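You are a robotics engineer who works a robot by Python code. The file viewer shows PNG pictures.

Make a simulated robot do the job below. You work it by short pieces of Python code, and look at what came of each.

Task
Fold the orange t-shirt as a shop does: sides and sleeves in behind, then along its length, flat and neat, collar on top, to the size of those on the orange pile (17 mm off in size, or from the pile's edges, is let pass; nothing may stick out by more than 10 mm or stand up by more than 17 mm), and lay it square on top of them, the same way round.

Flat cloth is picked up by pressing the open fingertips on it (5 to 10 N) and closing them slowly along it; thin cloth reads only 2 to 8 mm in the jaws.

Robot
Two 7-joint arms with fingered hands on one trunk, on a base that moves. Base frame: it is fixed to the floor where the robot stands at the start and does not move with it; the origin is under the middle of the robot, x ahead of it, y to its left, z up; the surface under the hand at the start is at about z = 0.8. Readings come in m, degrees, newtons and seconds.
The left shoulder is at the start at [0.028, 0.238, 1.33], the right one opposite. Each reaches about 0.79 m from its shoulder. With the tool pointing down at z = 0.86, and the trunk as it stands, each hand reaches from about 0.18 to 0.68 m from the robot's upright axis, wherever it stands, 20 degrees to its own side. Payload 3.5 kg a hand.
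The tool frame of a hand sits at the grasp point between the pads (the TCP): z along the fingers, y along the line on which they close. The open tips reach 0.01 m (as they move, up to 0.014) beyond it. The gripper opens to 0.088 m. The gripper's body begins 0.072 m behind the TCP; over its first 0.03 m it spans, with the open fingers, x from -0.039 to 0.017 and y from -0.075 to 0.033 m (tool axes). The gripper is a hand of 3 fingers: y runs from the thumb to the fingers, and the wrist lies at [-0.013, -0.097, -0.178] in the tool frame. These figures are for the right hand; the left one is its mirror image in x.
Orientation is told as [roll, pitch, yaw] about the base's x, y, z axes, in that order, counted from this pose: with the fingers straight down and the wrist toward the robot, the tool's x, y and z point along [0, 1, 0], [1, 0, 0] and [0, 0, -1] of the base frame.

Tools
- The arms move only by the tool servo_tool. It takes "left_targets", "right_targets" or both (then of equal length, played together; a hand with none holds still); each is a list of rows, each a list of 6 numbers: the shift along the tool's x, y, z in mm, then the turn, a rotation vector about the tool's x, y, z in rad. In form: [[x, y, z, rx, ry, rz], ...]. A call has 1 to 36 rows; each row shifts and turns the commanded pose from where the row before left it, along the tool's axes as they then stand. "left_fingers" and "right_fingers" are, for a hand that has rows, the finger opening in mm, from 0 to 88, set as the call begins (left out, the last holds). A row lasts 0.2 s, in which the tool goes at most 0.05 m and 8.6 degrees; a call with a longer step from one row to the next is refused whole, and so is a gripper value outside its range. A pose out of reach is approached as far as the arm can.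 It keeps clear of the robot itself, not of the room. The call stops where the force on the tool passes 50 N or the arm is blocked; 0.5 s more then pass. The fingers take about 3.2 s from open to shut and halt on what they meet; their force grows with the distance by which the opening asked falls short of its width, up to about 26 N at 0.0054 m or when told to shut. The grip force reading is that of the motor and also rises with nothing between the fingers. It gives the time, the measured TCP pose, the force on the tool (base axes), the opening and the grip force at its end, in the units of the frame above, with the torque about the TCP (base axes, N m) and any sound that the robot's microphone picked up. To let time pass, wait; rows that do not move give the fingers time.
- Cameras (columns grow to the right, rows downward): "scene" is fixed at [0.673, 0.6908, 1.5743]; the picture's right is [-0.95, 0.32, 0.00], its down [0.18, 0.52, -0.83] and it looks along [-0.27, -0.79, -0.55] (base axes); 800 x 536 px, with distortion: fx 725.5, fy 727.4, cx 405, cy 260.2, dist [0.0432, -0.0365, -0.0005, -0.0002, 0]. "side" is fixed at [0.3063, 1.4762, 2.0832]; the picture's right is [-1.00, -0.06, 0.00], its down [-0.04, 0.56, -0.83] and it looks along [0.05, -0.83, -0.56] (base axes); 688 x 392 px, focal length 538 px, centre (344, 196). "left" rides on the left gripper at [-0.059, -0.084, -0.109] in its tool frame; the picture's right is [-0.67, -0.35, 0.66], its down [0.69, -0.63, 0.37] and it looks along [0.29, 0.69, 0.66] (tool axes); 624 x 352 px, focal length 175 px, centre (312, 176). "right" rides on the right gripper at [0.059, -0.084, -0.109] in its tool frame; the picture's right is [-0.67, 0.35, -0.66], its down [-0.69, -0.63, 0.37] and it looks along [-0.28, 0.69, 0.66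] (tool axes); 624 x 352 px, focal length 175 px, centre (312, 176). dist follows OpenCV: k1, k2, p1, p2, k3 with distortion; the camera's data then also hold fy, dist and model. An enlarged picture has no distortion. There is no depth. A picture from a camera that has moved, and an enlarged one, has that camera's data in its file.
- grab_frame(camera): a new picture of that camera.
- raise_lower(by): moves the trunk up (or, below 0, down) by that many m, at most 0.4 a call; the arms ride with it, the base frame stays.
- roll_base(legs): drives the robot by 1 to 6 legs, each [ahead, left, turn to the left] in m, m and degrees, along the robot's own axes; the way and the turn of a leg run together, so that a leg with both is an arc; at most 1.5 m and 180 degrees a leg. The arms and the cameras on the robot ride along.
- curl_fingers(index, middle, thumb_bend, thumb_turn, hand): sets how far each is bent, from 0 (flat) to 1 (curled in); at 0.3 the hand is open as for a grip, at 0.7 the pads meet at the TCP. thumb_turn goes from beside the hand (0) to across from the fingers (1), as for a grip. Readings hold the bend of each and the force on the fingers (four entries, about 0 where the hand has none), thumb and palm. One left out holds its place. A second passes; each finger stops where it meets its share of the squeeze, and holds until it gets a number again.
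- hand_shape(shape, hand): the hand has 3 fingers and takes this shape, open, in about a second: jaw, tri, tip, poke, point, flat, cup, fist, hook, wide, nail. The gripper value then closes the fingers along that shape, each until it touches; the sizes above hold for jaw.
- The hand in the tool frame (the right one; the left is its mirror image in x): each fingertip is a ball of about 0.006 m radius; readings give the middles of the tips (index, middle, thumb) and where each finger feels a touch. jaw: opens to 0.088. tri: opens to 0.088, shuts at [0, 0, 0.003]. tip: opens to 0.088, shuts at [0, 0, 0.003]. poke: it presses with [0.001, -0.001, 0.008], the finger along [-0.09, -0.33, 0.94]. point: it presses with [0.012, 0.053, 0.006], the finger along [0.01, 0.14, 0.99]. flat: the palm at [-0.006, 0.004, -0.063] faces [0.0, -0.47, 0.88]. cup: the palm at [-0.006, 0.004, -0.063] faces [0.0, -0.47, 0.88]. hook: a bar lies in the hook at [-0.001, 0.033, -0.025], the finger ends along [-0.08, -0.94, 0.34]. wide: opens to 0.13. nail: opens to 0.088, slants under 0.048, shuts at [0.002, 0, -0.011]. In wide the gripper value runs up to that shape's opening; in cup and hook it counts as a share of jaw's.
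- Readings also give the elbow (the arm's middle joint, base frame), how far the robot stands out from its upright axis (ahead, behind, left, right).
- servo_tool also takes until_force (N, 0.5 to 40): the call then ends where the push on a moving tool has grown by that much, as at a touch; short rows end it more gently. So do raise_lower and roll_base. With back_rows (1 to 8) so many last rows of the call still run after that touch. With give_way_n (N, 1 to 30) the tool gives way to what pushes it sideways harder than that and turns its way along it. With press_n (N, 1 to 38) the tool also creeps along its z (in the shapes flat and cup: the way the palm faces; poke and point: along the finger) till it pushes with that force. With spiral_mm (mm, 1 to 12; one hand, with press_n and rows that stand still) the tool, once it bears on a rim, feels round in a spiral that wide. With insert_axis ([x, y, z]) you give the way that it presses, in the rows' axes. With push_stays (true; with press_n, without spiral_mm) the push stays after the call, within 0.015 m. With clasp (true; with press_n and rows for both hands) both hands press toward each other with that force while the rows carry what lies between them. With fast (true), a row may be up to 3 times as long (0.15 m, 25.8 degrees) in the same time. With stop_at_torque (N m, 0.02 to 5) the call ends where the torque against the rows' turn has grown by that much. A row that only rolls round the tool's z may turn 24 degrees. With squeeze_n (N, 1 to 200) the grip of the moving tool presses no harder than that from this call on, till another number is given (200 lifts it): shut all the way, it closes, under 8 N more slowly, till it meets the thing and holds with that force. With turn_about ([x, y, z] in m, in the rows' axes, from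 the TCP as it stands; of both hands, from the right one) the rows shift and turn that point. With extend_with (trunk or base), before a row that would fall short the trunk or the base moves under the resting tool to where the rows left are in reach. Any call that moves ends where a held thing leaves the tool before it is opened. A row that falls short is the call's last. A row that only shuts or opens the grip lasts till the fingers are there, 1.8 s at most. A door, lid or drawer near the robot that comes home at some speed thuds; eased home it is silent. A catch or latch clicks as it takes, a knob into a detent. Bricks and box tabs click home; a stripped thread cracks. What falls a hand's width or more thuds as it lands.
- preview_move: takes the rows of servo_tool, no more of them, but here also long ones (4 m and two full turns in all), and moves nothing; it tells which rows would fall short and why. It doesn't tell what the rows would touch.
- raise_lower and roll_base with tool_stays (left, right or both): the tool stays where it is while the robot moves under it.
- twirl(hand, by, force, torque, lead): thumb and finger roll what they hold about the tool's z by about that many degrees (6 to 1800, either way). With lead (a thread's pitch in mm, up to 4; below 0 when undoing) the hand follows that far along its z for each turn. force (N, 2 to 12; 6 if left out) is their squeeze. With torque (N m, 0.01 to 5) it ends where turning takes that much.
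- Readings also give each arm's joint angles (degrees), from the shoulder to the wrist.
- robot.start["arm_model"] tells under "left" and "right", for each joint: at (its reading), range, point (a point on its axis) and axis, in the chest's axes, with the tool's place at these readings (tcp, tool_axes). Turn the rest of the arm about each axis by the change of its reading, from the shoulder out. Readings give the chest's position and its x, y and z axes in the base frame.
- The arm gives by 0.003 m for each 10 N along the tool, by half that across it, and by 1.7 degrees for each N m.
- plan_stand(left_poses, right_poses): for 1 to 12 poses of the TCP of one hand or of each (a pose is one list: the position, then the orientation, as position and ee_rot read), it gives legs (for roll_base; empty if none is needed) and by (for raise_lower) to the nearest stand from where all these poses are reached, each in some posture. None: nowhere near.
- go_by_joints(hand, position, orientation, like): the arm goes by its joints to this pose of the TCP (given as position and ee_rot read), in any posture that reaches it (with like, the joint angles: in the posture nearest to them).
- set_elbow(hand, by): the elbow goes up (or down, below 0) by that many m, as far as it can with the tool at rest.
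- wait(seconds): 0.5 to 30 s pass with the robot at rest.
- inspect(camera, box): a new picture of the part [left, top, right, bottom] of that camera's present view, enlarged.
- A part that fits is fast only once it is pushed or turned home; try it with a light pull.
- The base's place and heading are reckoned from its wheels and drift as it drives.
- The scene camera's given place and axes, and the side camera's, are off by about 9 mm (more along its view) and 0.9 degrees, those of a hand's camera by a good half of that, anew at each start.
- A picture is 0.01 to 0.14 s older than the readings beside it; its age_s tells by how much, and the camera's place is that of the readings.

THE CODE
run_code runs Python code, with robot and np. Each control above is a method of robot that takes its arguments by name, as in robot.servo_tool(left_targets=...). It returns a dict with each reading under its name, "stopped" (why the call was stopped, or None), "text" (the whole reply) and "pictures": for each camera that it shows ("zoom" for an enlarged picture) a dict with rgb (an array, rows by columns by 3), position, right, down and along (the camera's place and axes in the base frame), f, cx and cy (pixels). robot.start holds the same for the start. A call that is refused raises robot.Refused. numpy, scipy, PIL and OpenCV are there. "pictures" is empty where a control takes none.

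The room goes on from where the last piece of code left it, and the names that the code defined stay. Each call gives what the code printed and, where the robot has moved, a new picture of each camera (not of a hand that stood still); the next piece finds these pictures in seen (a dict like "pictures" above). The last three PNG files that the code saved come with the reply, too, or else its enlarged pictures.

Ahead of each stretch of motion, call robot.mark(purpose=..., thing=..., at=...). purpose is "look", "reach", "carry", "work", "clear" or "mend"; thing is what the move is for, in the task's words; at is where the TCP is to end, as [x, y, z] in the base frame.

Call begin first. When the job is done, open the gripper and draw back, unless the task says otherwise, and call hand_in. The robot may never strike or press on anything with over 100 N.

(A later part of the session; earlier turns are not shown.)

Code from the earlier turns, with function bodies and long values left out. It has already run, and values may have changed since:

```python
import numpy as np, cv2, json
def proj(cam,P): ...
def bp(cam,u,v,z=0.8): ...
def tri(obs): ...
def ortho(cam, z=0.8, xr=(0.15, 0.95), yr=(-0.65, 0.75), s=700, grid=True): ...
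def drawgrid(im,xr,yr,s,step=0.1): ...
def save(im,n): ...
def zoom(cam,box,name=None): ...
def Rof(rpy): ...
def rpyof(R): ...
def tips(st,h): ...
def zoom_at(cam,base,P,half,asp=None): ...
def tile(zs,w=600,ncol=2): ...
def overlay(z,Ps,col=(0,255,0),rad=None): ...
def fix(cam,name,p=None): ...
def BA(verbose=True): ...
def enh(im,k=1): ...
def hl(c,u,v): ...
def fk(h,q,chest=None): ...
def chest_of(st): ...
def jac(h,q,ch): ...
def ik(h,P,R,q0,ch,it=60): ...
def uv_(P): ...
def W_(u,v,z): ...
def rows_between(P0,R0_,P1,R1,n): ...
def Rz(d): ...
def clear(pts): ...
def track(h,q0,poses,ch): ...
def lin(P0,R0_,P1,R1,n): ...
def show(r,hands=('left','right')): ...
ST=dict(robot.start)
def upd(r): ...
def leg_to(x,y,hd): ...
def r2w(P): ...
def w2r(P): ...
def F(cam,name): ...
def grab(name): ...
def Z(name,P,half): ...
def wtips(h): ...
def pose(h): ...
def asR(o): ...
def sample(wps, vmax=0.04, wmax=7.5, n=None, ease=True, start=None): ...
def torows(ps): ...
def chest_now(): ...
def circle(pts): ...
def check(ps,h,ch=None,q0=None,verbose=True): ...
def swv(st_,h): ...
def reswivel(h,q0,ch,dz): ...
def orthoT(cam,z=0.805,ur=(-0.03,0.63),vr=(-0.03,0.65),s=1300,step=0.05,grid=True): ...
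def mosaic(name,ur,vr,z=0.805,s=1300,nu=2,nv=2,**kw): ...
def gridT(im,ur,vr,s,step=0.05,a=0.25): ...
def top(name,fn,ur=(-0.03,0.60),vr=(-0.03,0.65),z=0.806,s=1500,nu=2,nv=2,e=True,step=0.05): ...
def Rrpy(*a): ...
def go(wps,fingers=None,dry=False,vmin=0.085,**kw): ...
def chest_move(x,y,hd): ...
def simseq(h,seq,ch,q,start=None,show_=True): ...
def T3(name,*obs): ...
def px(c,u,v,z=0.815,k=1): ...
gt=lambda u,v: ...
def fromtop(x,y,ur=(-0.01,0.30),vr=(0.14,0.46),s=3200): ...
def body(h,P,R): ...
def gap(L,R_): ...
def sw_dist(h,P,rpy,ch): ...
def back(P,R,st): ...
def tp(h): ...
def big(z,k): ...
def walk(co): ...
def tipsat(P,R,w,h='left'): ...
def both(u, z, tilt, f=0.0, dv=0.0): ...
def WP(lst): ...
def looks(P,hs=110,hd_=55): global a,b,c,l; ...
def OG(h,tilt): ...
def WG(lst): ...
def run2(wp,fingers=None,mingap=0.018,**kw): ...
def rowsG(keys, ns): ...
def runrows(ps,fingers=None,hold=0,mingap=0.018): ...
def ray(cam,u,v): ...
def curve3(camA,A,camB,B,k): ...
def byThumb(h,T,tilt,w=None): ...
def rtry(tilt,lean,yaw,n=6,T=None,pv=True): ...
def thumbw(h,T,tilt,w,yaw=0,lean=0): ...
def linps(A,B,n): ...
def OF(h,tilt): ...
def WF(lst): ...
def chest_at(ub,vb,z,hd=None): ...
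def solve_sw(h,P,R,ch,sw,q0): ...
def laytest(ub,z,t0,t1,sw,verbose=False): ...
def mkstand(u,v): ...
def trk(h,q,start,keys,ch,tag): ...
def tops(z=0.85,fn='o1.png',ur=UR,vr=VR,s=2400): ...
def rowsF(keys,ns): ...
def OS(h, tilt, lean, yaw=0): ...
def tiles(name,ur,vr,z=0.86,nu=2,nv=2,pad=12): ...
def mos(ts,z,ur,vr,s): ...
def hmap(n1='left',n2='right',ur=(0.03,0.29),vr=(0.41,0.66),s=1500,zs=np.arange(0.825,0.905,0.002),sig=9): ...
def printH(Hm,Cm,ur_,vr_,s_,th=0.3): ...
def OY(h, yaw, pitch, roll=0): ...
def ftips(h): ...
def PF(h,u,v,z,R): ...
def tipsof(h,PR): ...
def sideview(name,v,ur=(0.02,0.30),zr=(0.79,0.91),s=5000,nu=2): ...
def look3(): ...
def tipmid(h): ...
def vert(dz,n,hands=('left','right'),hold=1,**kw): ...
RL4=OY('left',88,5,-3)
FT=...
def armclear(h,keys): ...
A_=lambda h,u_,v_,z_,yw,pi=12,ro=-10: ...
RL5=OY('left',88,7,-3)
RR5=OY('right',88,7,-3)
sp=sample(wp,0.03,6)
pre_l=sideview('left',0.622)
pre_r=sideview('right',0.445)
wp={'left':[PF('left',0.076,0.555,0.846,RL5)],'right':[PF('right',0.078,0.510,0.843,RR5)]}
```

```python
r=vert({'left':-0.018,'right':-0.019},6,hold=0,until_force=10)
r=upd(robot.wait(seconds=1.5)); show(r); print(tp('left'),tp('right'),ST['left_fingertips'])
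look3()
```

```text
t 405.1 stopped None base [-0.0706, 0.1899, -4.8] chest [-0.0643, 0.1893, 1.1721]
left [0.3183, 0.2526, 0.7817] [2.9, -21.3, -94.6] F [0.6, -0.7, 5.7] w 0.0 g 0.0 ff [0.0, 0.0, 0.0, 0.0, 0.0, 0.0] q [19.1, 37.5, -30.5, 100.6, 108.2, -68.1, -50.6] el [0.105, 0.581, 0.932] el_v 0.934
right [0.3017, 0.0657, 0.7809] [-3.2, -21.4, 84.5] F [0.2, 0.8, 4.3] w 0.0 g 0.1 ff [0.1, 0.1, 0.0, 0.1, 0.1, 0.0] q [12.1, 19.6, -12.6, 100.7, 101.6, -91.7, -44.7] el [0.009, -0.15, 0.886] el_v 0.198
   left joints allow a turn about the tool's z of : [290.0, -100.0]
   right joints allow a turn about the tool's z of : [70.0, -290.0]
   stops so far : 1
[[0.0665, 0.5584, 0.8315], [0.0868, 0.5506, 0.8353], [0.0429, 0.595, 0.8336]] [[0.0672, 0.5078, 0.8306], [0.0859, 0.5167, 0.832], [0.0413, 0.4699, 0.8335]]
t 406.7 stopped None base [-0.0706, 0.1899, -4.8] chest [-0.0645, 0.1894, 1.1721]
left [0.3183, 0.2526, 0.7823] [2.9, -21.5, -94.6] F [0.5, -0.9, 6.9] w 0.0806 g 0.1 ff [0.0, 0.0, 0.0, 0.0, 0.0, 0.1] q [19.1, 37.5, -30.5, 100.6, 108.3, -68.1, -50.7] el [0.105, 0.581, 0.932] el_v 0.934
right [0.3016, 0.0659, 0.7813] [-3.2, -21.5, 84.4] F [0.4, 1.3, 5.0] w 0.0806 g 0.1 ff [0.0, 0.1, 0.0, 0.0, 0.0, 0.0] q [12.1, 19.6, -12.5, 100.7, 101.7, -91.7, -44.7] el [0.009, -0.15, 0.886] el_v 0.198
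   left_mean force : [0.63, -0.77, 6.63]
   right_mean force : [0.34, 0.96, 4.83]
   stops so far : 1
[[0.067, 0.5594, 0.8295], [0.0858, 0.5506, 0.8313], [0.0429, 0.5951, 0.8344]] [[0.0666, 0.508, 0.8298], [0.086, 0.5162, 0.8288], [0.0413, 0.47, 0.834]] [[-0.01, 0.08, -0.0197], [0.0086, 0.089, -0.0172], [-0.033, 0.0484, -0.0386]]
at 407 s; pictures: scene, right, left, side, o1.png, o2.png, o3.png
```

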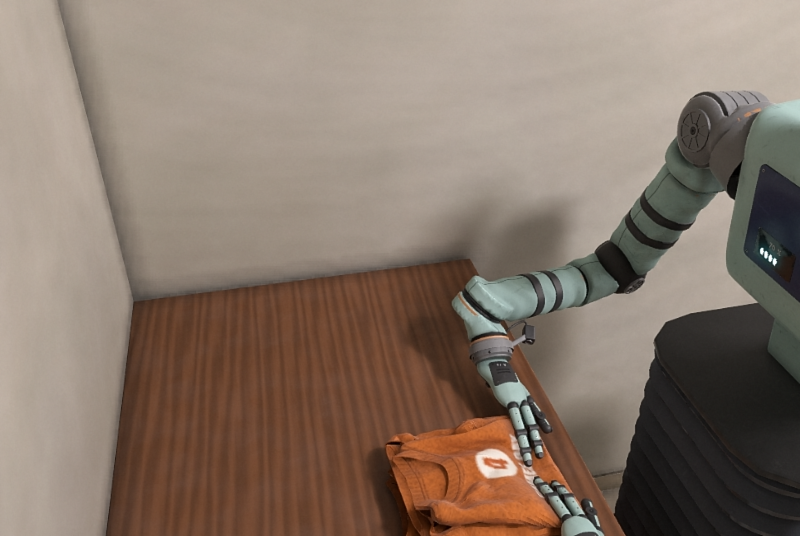

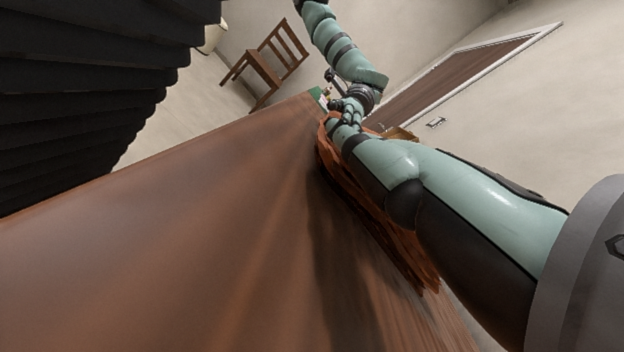

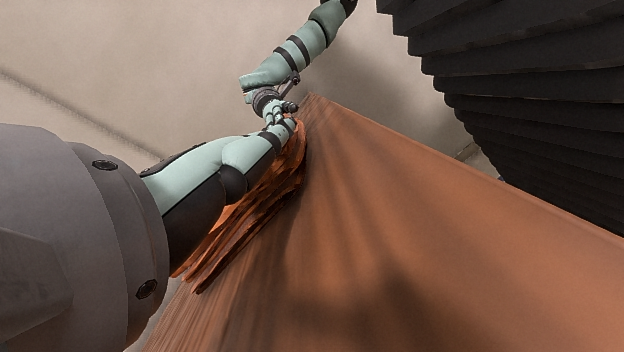

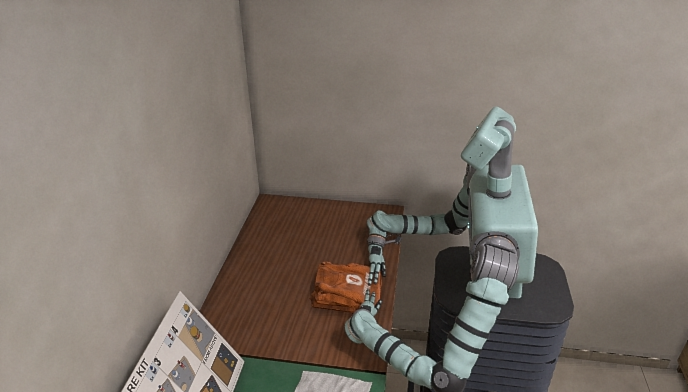

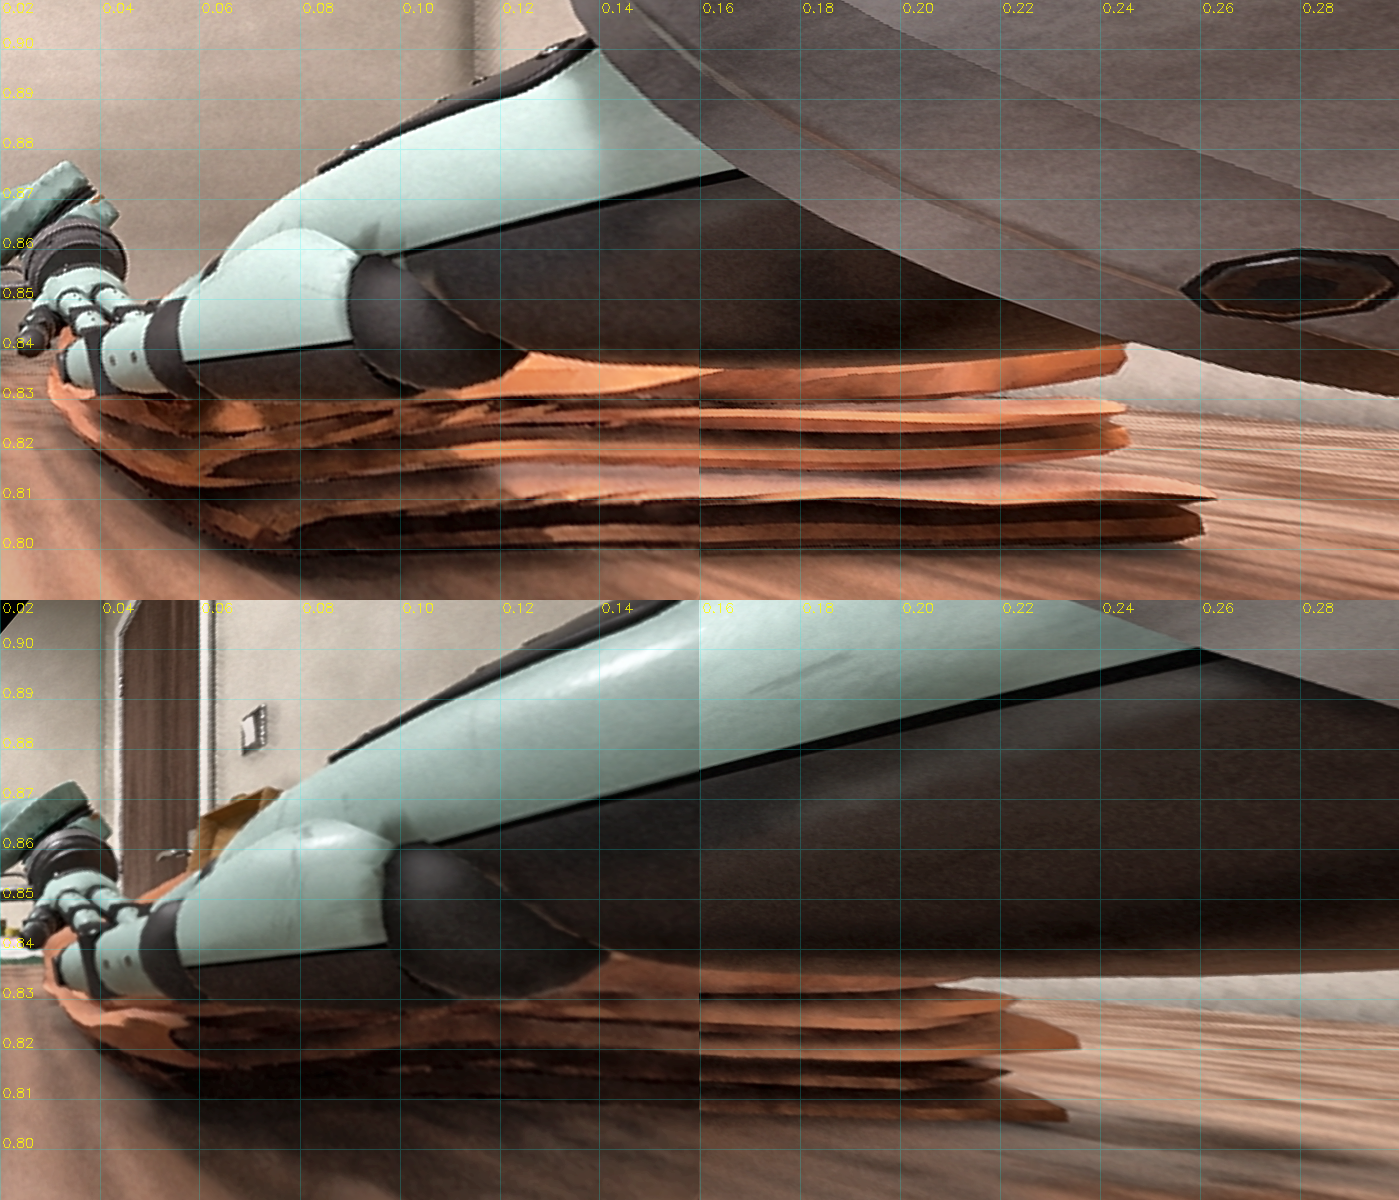

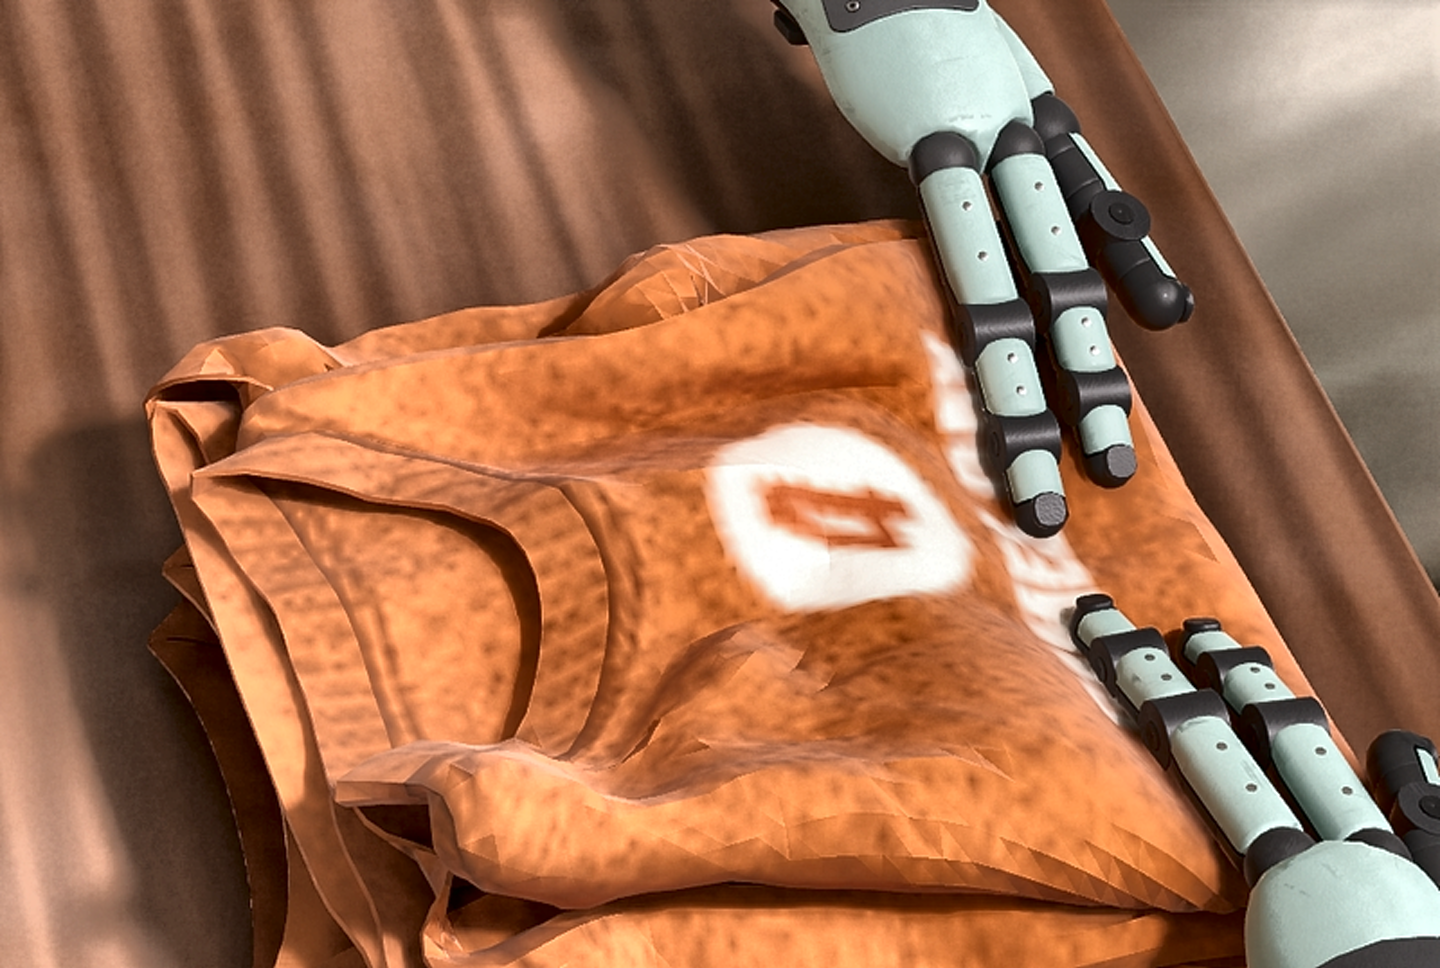

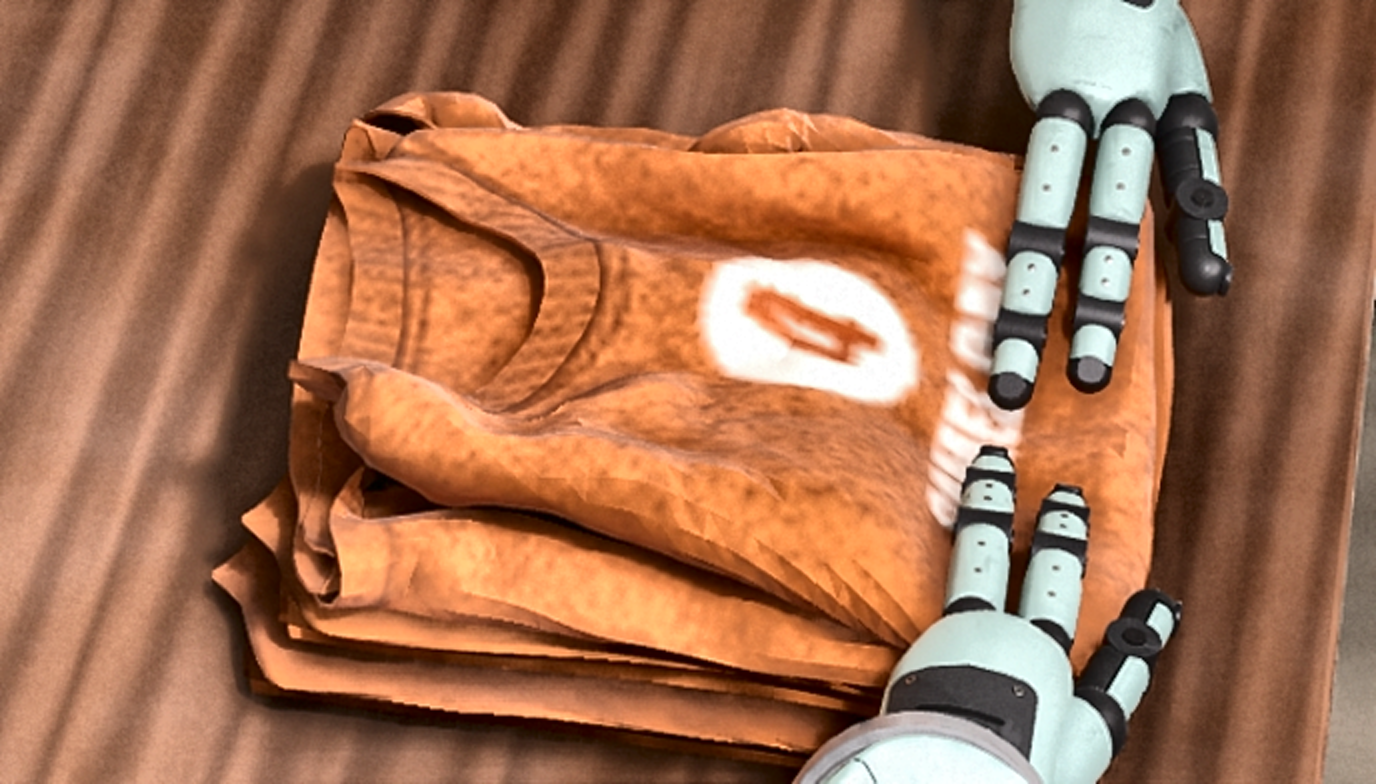

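```python
wp={'left':[PF('left',0.076,0.555,0.862,RL5),PF('left',0.08,0.556,0.893,RL5),PF('left',0.125,0.565,0.905,RL5)],
    'right':[PF('right',0.077,0.511,0.86,RR5),PF('right',0.081,0.511,0.891,RR5),PF('right',0.125,0.503,0.903,RR5)]}
r=run2(wp,vmax=0.016)
print(tp('left'),tp('right'))
save(np.vstack([pre_l,sideview('left',0.622)]),'o1.png'); save(np.vstack([pre_r,sideview('right',0.445)]),'o3.png')
d=Z('scene',W_(0.16,0.53,0.84),115); save(big(d,1.8),'o2.png')
```

```text
right rows 10 maxerr 0.0002 end q [ 24.  25. -12. 101. 109. -96. -33.] elbow [ 0.073 -0.173  0.915] min elbow v 0.177 worst-case v 0.066 swivel end 31
left rows 10 maxerr 0.0001 end q [ 30.  42. -29. 100. 115. -73. -41.] elbow [0.159 0.59  0.967] min elbow v 0.937 worst-case v 0.556 swivel end -55
gap 0.144 every row is in reach
t 409.2 stopped None base [-0.0706, 0.1899, -4.8] chest [-0.0628, 0.1892, 1.1722]
left [0.3677, 0.2591, 0.8567] [3.4, -20.8, -94.7] F [-0.1, -1.0, 0.5] w 0.0806 g 0.1 ff [0.0, 0.0, 0.0, 0.0, 0.1, 0.1] q [29.7, 42.7, -29.2, 101.4, 115.0, -72.2, -41.5] el [0.156, 0.591, 0.969] el_v 0.949
right [0.3502, 0.0546, 0.8563] [-2.9, -20.6, 84.9] F [0.6, 0.4, 0.3] w 0.0806 g 0.0 ff [0.1, 0.0, 0.0, 0.0, 0.1, 0.0] q [24.0, 25.0, -12.0, 100.9, 108.8, -96.2, -32.4] el [0.071, -0.174, 0.915] el_v 0.179
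   left joints allow a turn about the tool's z of : [210.0, -130.0]
   right joints allow a turn about the tool's z of : [100.0, -210.0]
   stops so far : 1
[[0.1157, 0.5694, 0.9041], [0.1347, 0.5609, 0.9004], [0.0912, 0.6052, 0.9081]] [[0.1157, 0.5002, 0.9026], [0.1348, 0.5099, 0.9026], [0.0906, 0.4634, 0.9087]]
at 409 s; pictures: scene, right, left, side, o1.png, o3.png, o2.png
```

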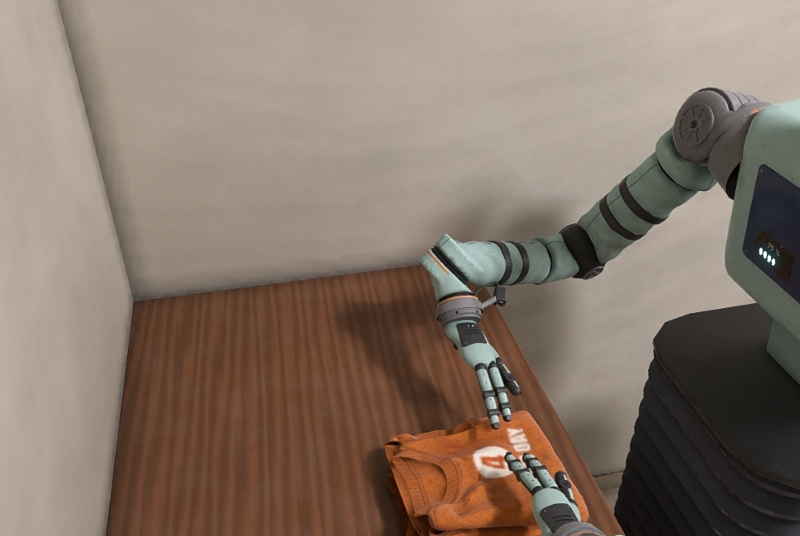

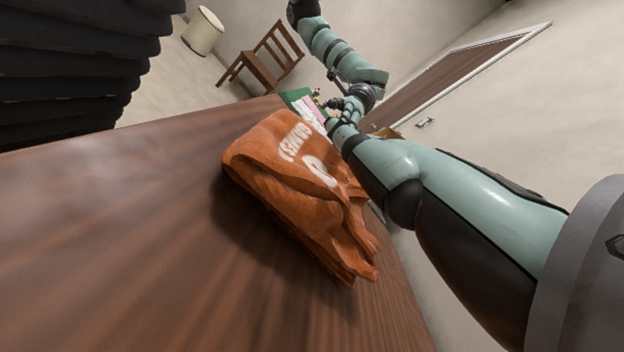

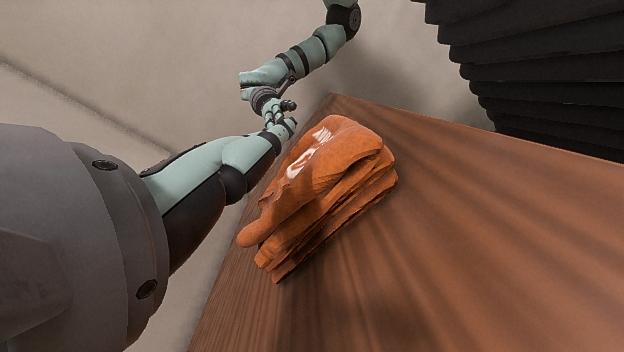

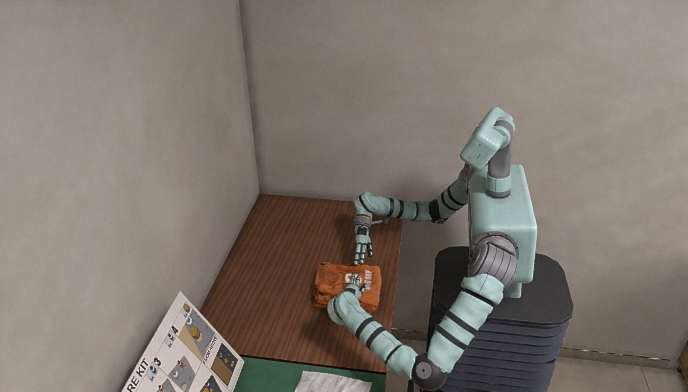

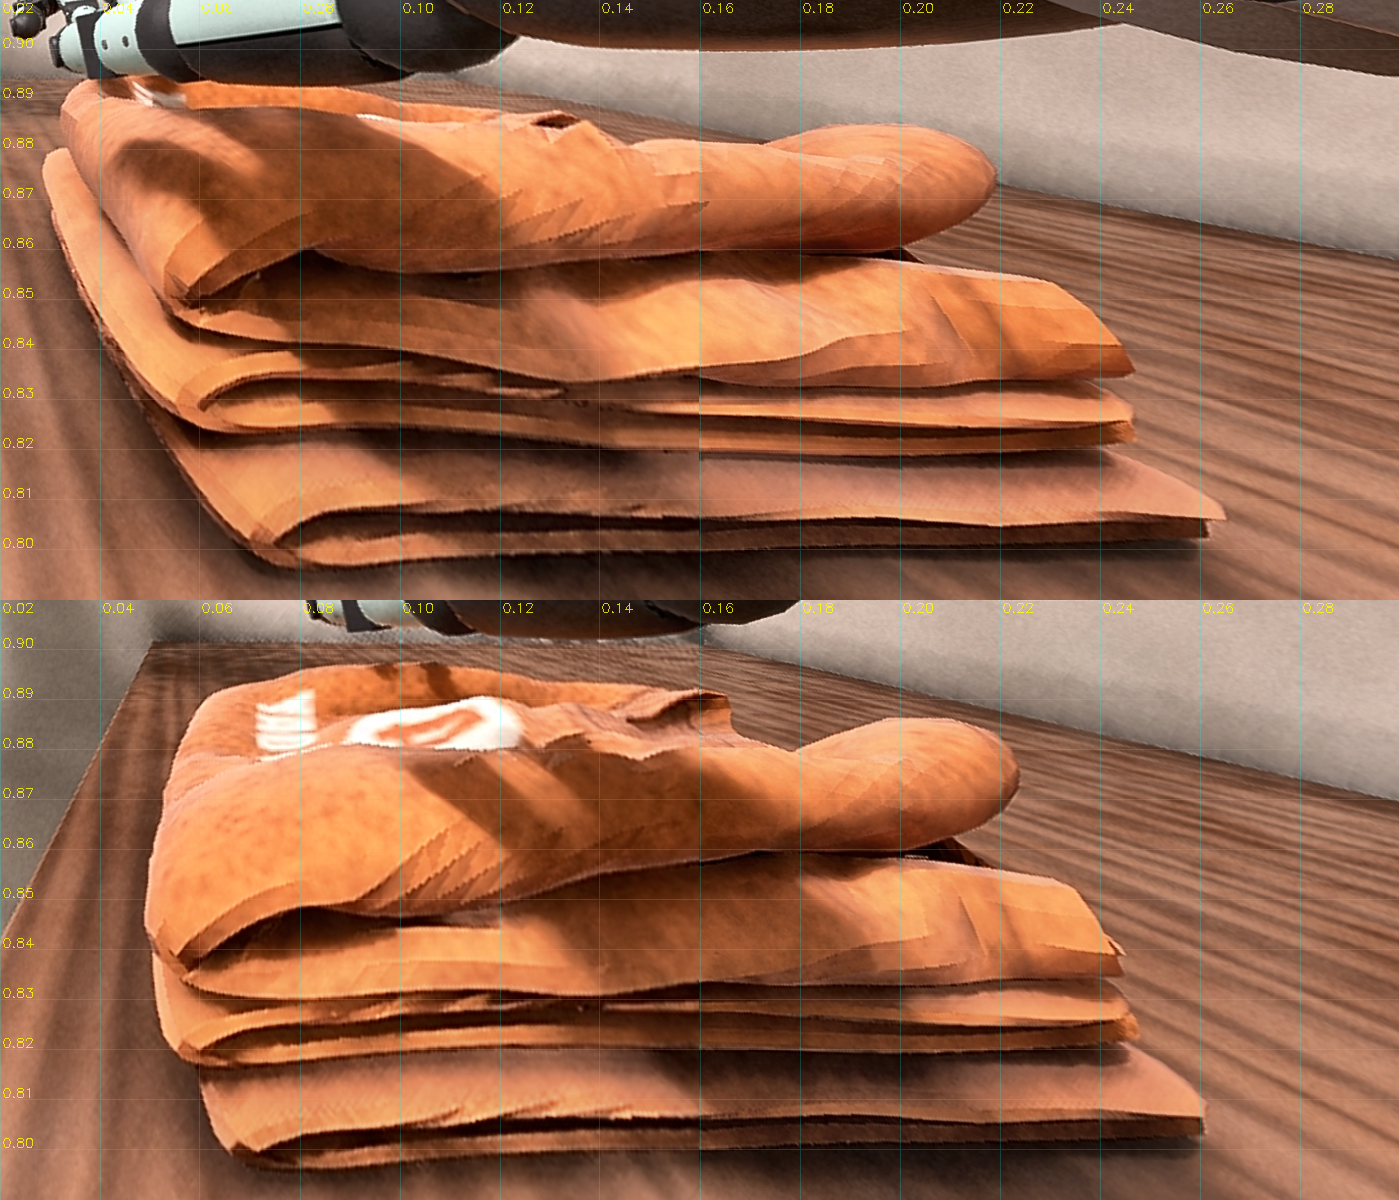

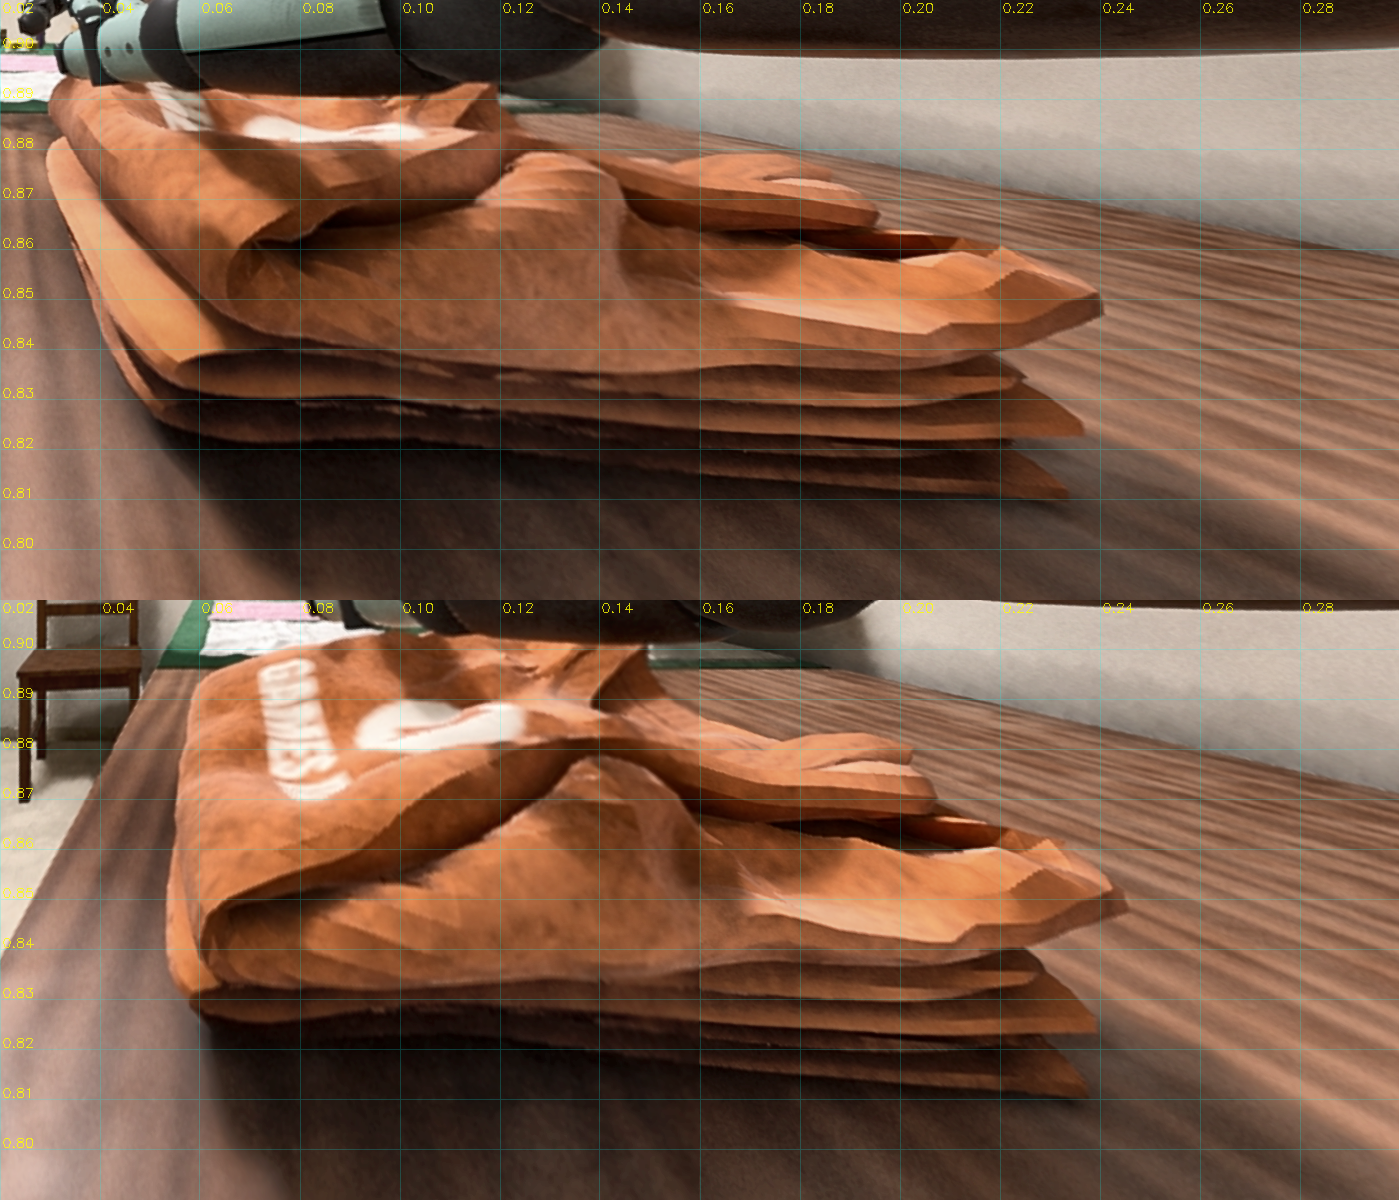

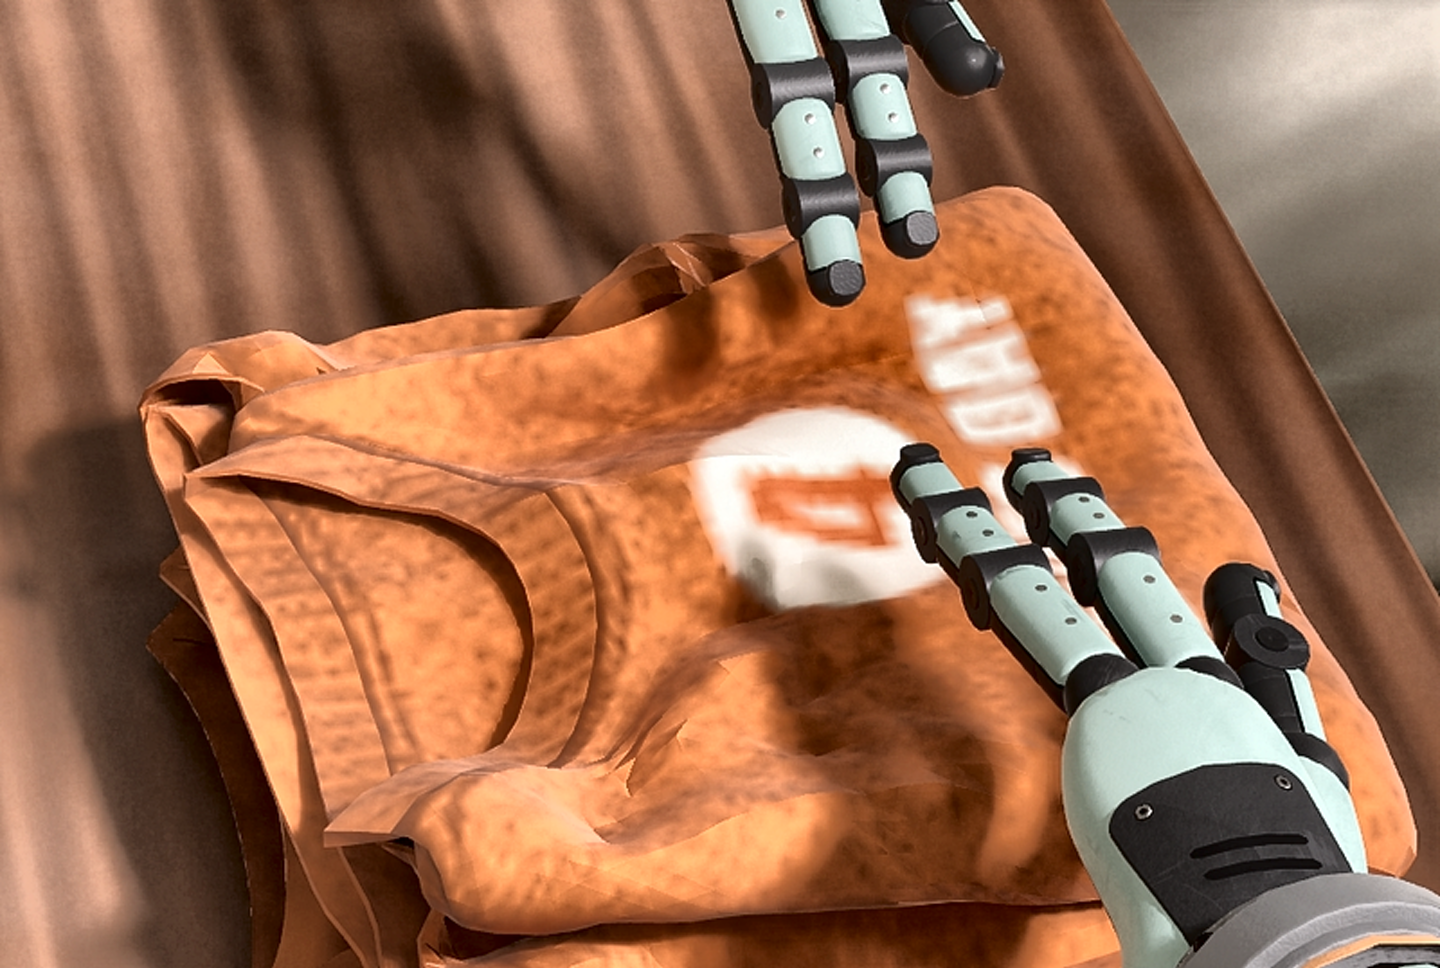

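```python
robot.mark(purpose='work',thing='top of the folded orange t-shirt (smooth outward)',at=PF('right',0.194,0.482,0.861,OY('right',88,15,4))[0].round(3).tolist())
RS=OY('right',88,15,2)
wp={'left':[PF('left',0.175,0.566,0.898,RL4),PF('left',0.186,0.566,0.879,RL4),PF('left',0.189,0.571,0.862,RL4)],
    'right':[PF('right',0.175,0.505,0.897,RS),PF('right',0.186,0.507,0.879,RS),PF('right',0.187,0.506,0.863,RS)]}
r=run2(wp,vmax=0.014,wmax=4)
d0=Z('scene',W_(0.16,0.53,0.84),115)
wp={'left':[PF('left',0.192,0.573,0.858,RL4),PF('left',0.195,0.574,0.857,RL4)],
    'right':[PF('right',0.19,0.495,0.860,RS),PF('right',0.194,0.484,0.860,RS)]}
r=run2(wp,vmax=0.005,wmax=4)
print(tp('left'),tp('right'))
look3()
```

```text
right rows 9 maxerr 0.0002 end q [ 36.  23. -15.  82. 106. -98. -33.] elbow [ 0.133 -0.157  0.94 ] min elbow v 0.181 worst-case v 0.081 swivel end 32
left rows 9 maxerr 0.0002 end q [ 37.  33. -29.  76. 121. -77. -57.] elbow [0.193 0.543 0.961] min elbow v 0.904 worst-case v 0.578 swivel end -50
gap 0.159 every row is in reach
t 411.5 stopped None base [-0.0706, 0.1899, -4.8] chest [-0.0626, 0.1892, 1.1725]
left [0.4318, 0.2588, 0.8122] [3.0, -22.5, -94.2] F [0.1, -1.4, 5.3] w 0.0806 g 0.0 ff [0.0, 0.0, 0.0, 0.0, 0.0, 0.0] q [36.4, 34.1, -28.7, 77.4, 120.8, -76.8, -55.7] el [0.188, 0.545, 0.963] el_v 0.905
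right [0.4061, 0.0458, 0.829] [2.0, -12.8, 82.0] F [-1.1, -0.3, 0.8] w 0.0806 g 0.0 ff [0.0, 0.0, 0.0, 0.1, 0.0, 0.1] q [35.3, 23.5, -15.4, 82.9, 105.7, -98.4, -32.0] el [0.128, -0.159, 0.939] el_v 0.199
   left joints allow a turn about the tool's z of : [190.0, -140.0]
   right joints allow a turn about the tool's z of : [120.0, -200.0]
   stops so far : 1
right rows 7 maxerr 0.0001 end q [  36.   25.  -14.   79.  108. -100.  -35.] elbow [ 0.134 -0.164  0.944] min elbow v 0.194 worst-case v 0.117 swivel end 33
left rows 7 maxerr 0.0001 end q [ 37.  33. -28.  73. 122. -78. -58.] elbow [0.196 0.539 0.962] min elbow v 0.900 worst-case v 0.629 swivel end -50
gap 0.166 every row is in reach
t 413.6 stopped None base [-0.0706, 0.1899, -4.8] chest [-0.0625, 0.189, 1.1725]
left [0.4382, 0.2603, 0.8065] [3.3, -23.1, -94.3] F [0.1, -1.2, 4.3] w 0.0806 g 0.0 ff [0.0, 0.1, 0.1, 0.0, 0.1, 0.0] q [36.9, 33.1, -28.2, 74.3, 121.9, -77.6, -58.2] el [0.19, 0.539, 0.962] el_v 0.9
right [0.4101, 0.0237, 0.8259] [1.9, -12.8, 82.1] F [0.7, 0.4, -0.9] w 0.0806 g 0.0 ff [0.1, 0.0, 0.0, 0.0, 0.0, 0.1] q [35.4, 25.2, -14.2, 80.7, 108.0, -99.5, -34.4] el [0.128, -0.168, 0.944] el_v 0.19
   left joints allow a turn about the tool's z of : [180.0, -150.0]
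   right joints allow a turn about the tool's z of : [130.0, -200.0]
   stops so far : 1
[[0.1851, 0.5781, 0.8554], [0.2057, 0.5706, 0.8541], [0.1616, 0.6143, 0.8592]] [[0.1834, 0.4814, 0.8641], [0.2025, 0.4895, 0.8605], [0.1581, 0.4455, 0.8764]]
at 414 s; pictures: scene, right, left, side, o1.png, o2.png, o3.png
```

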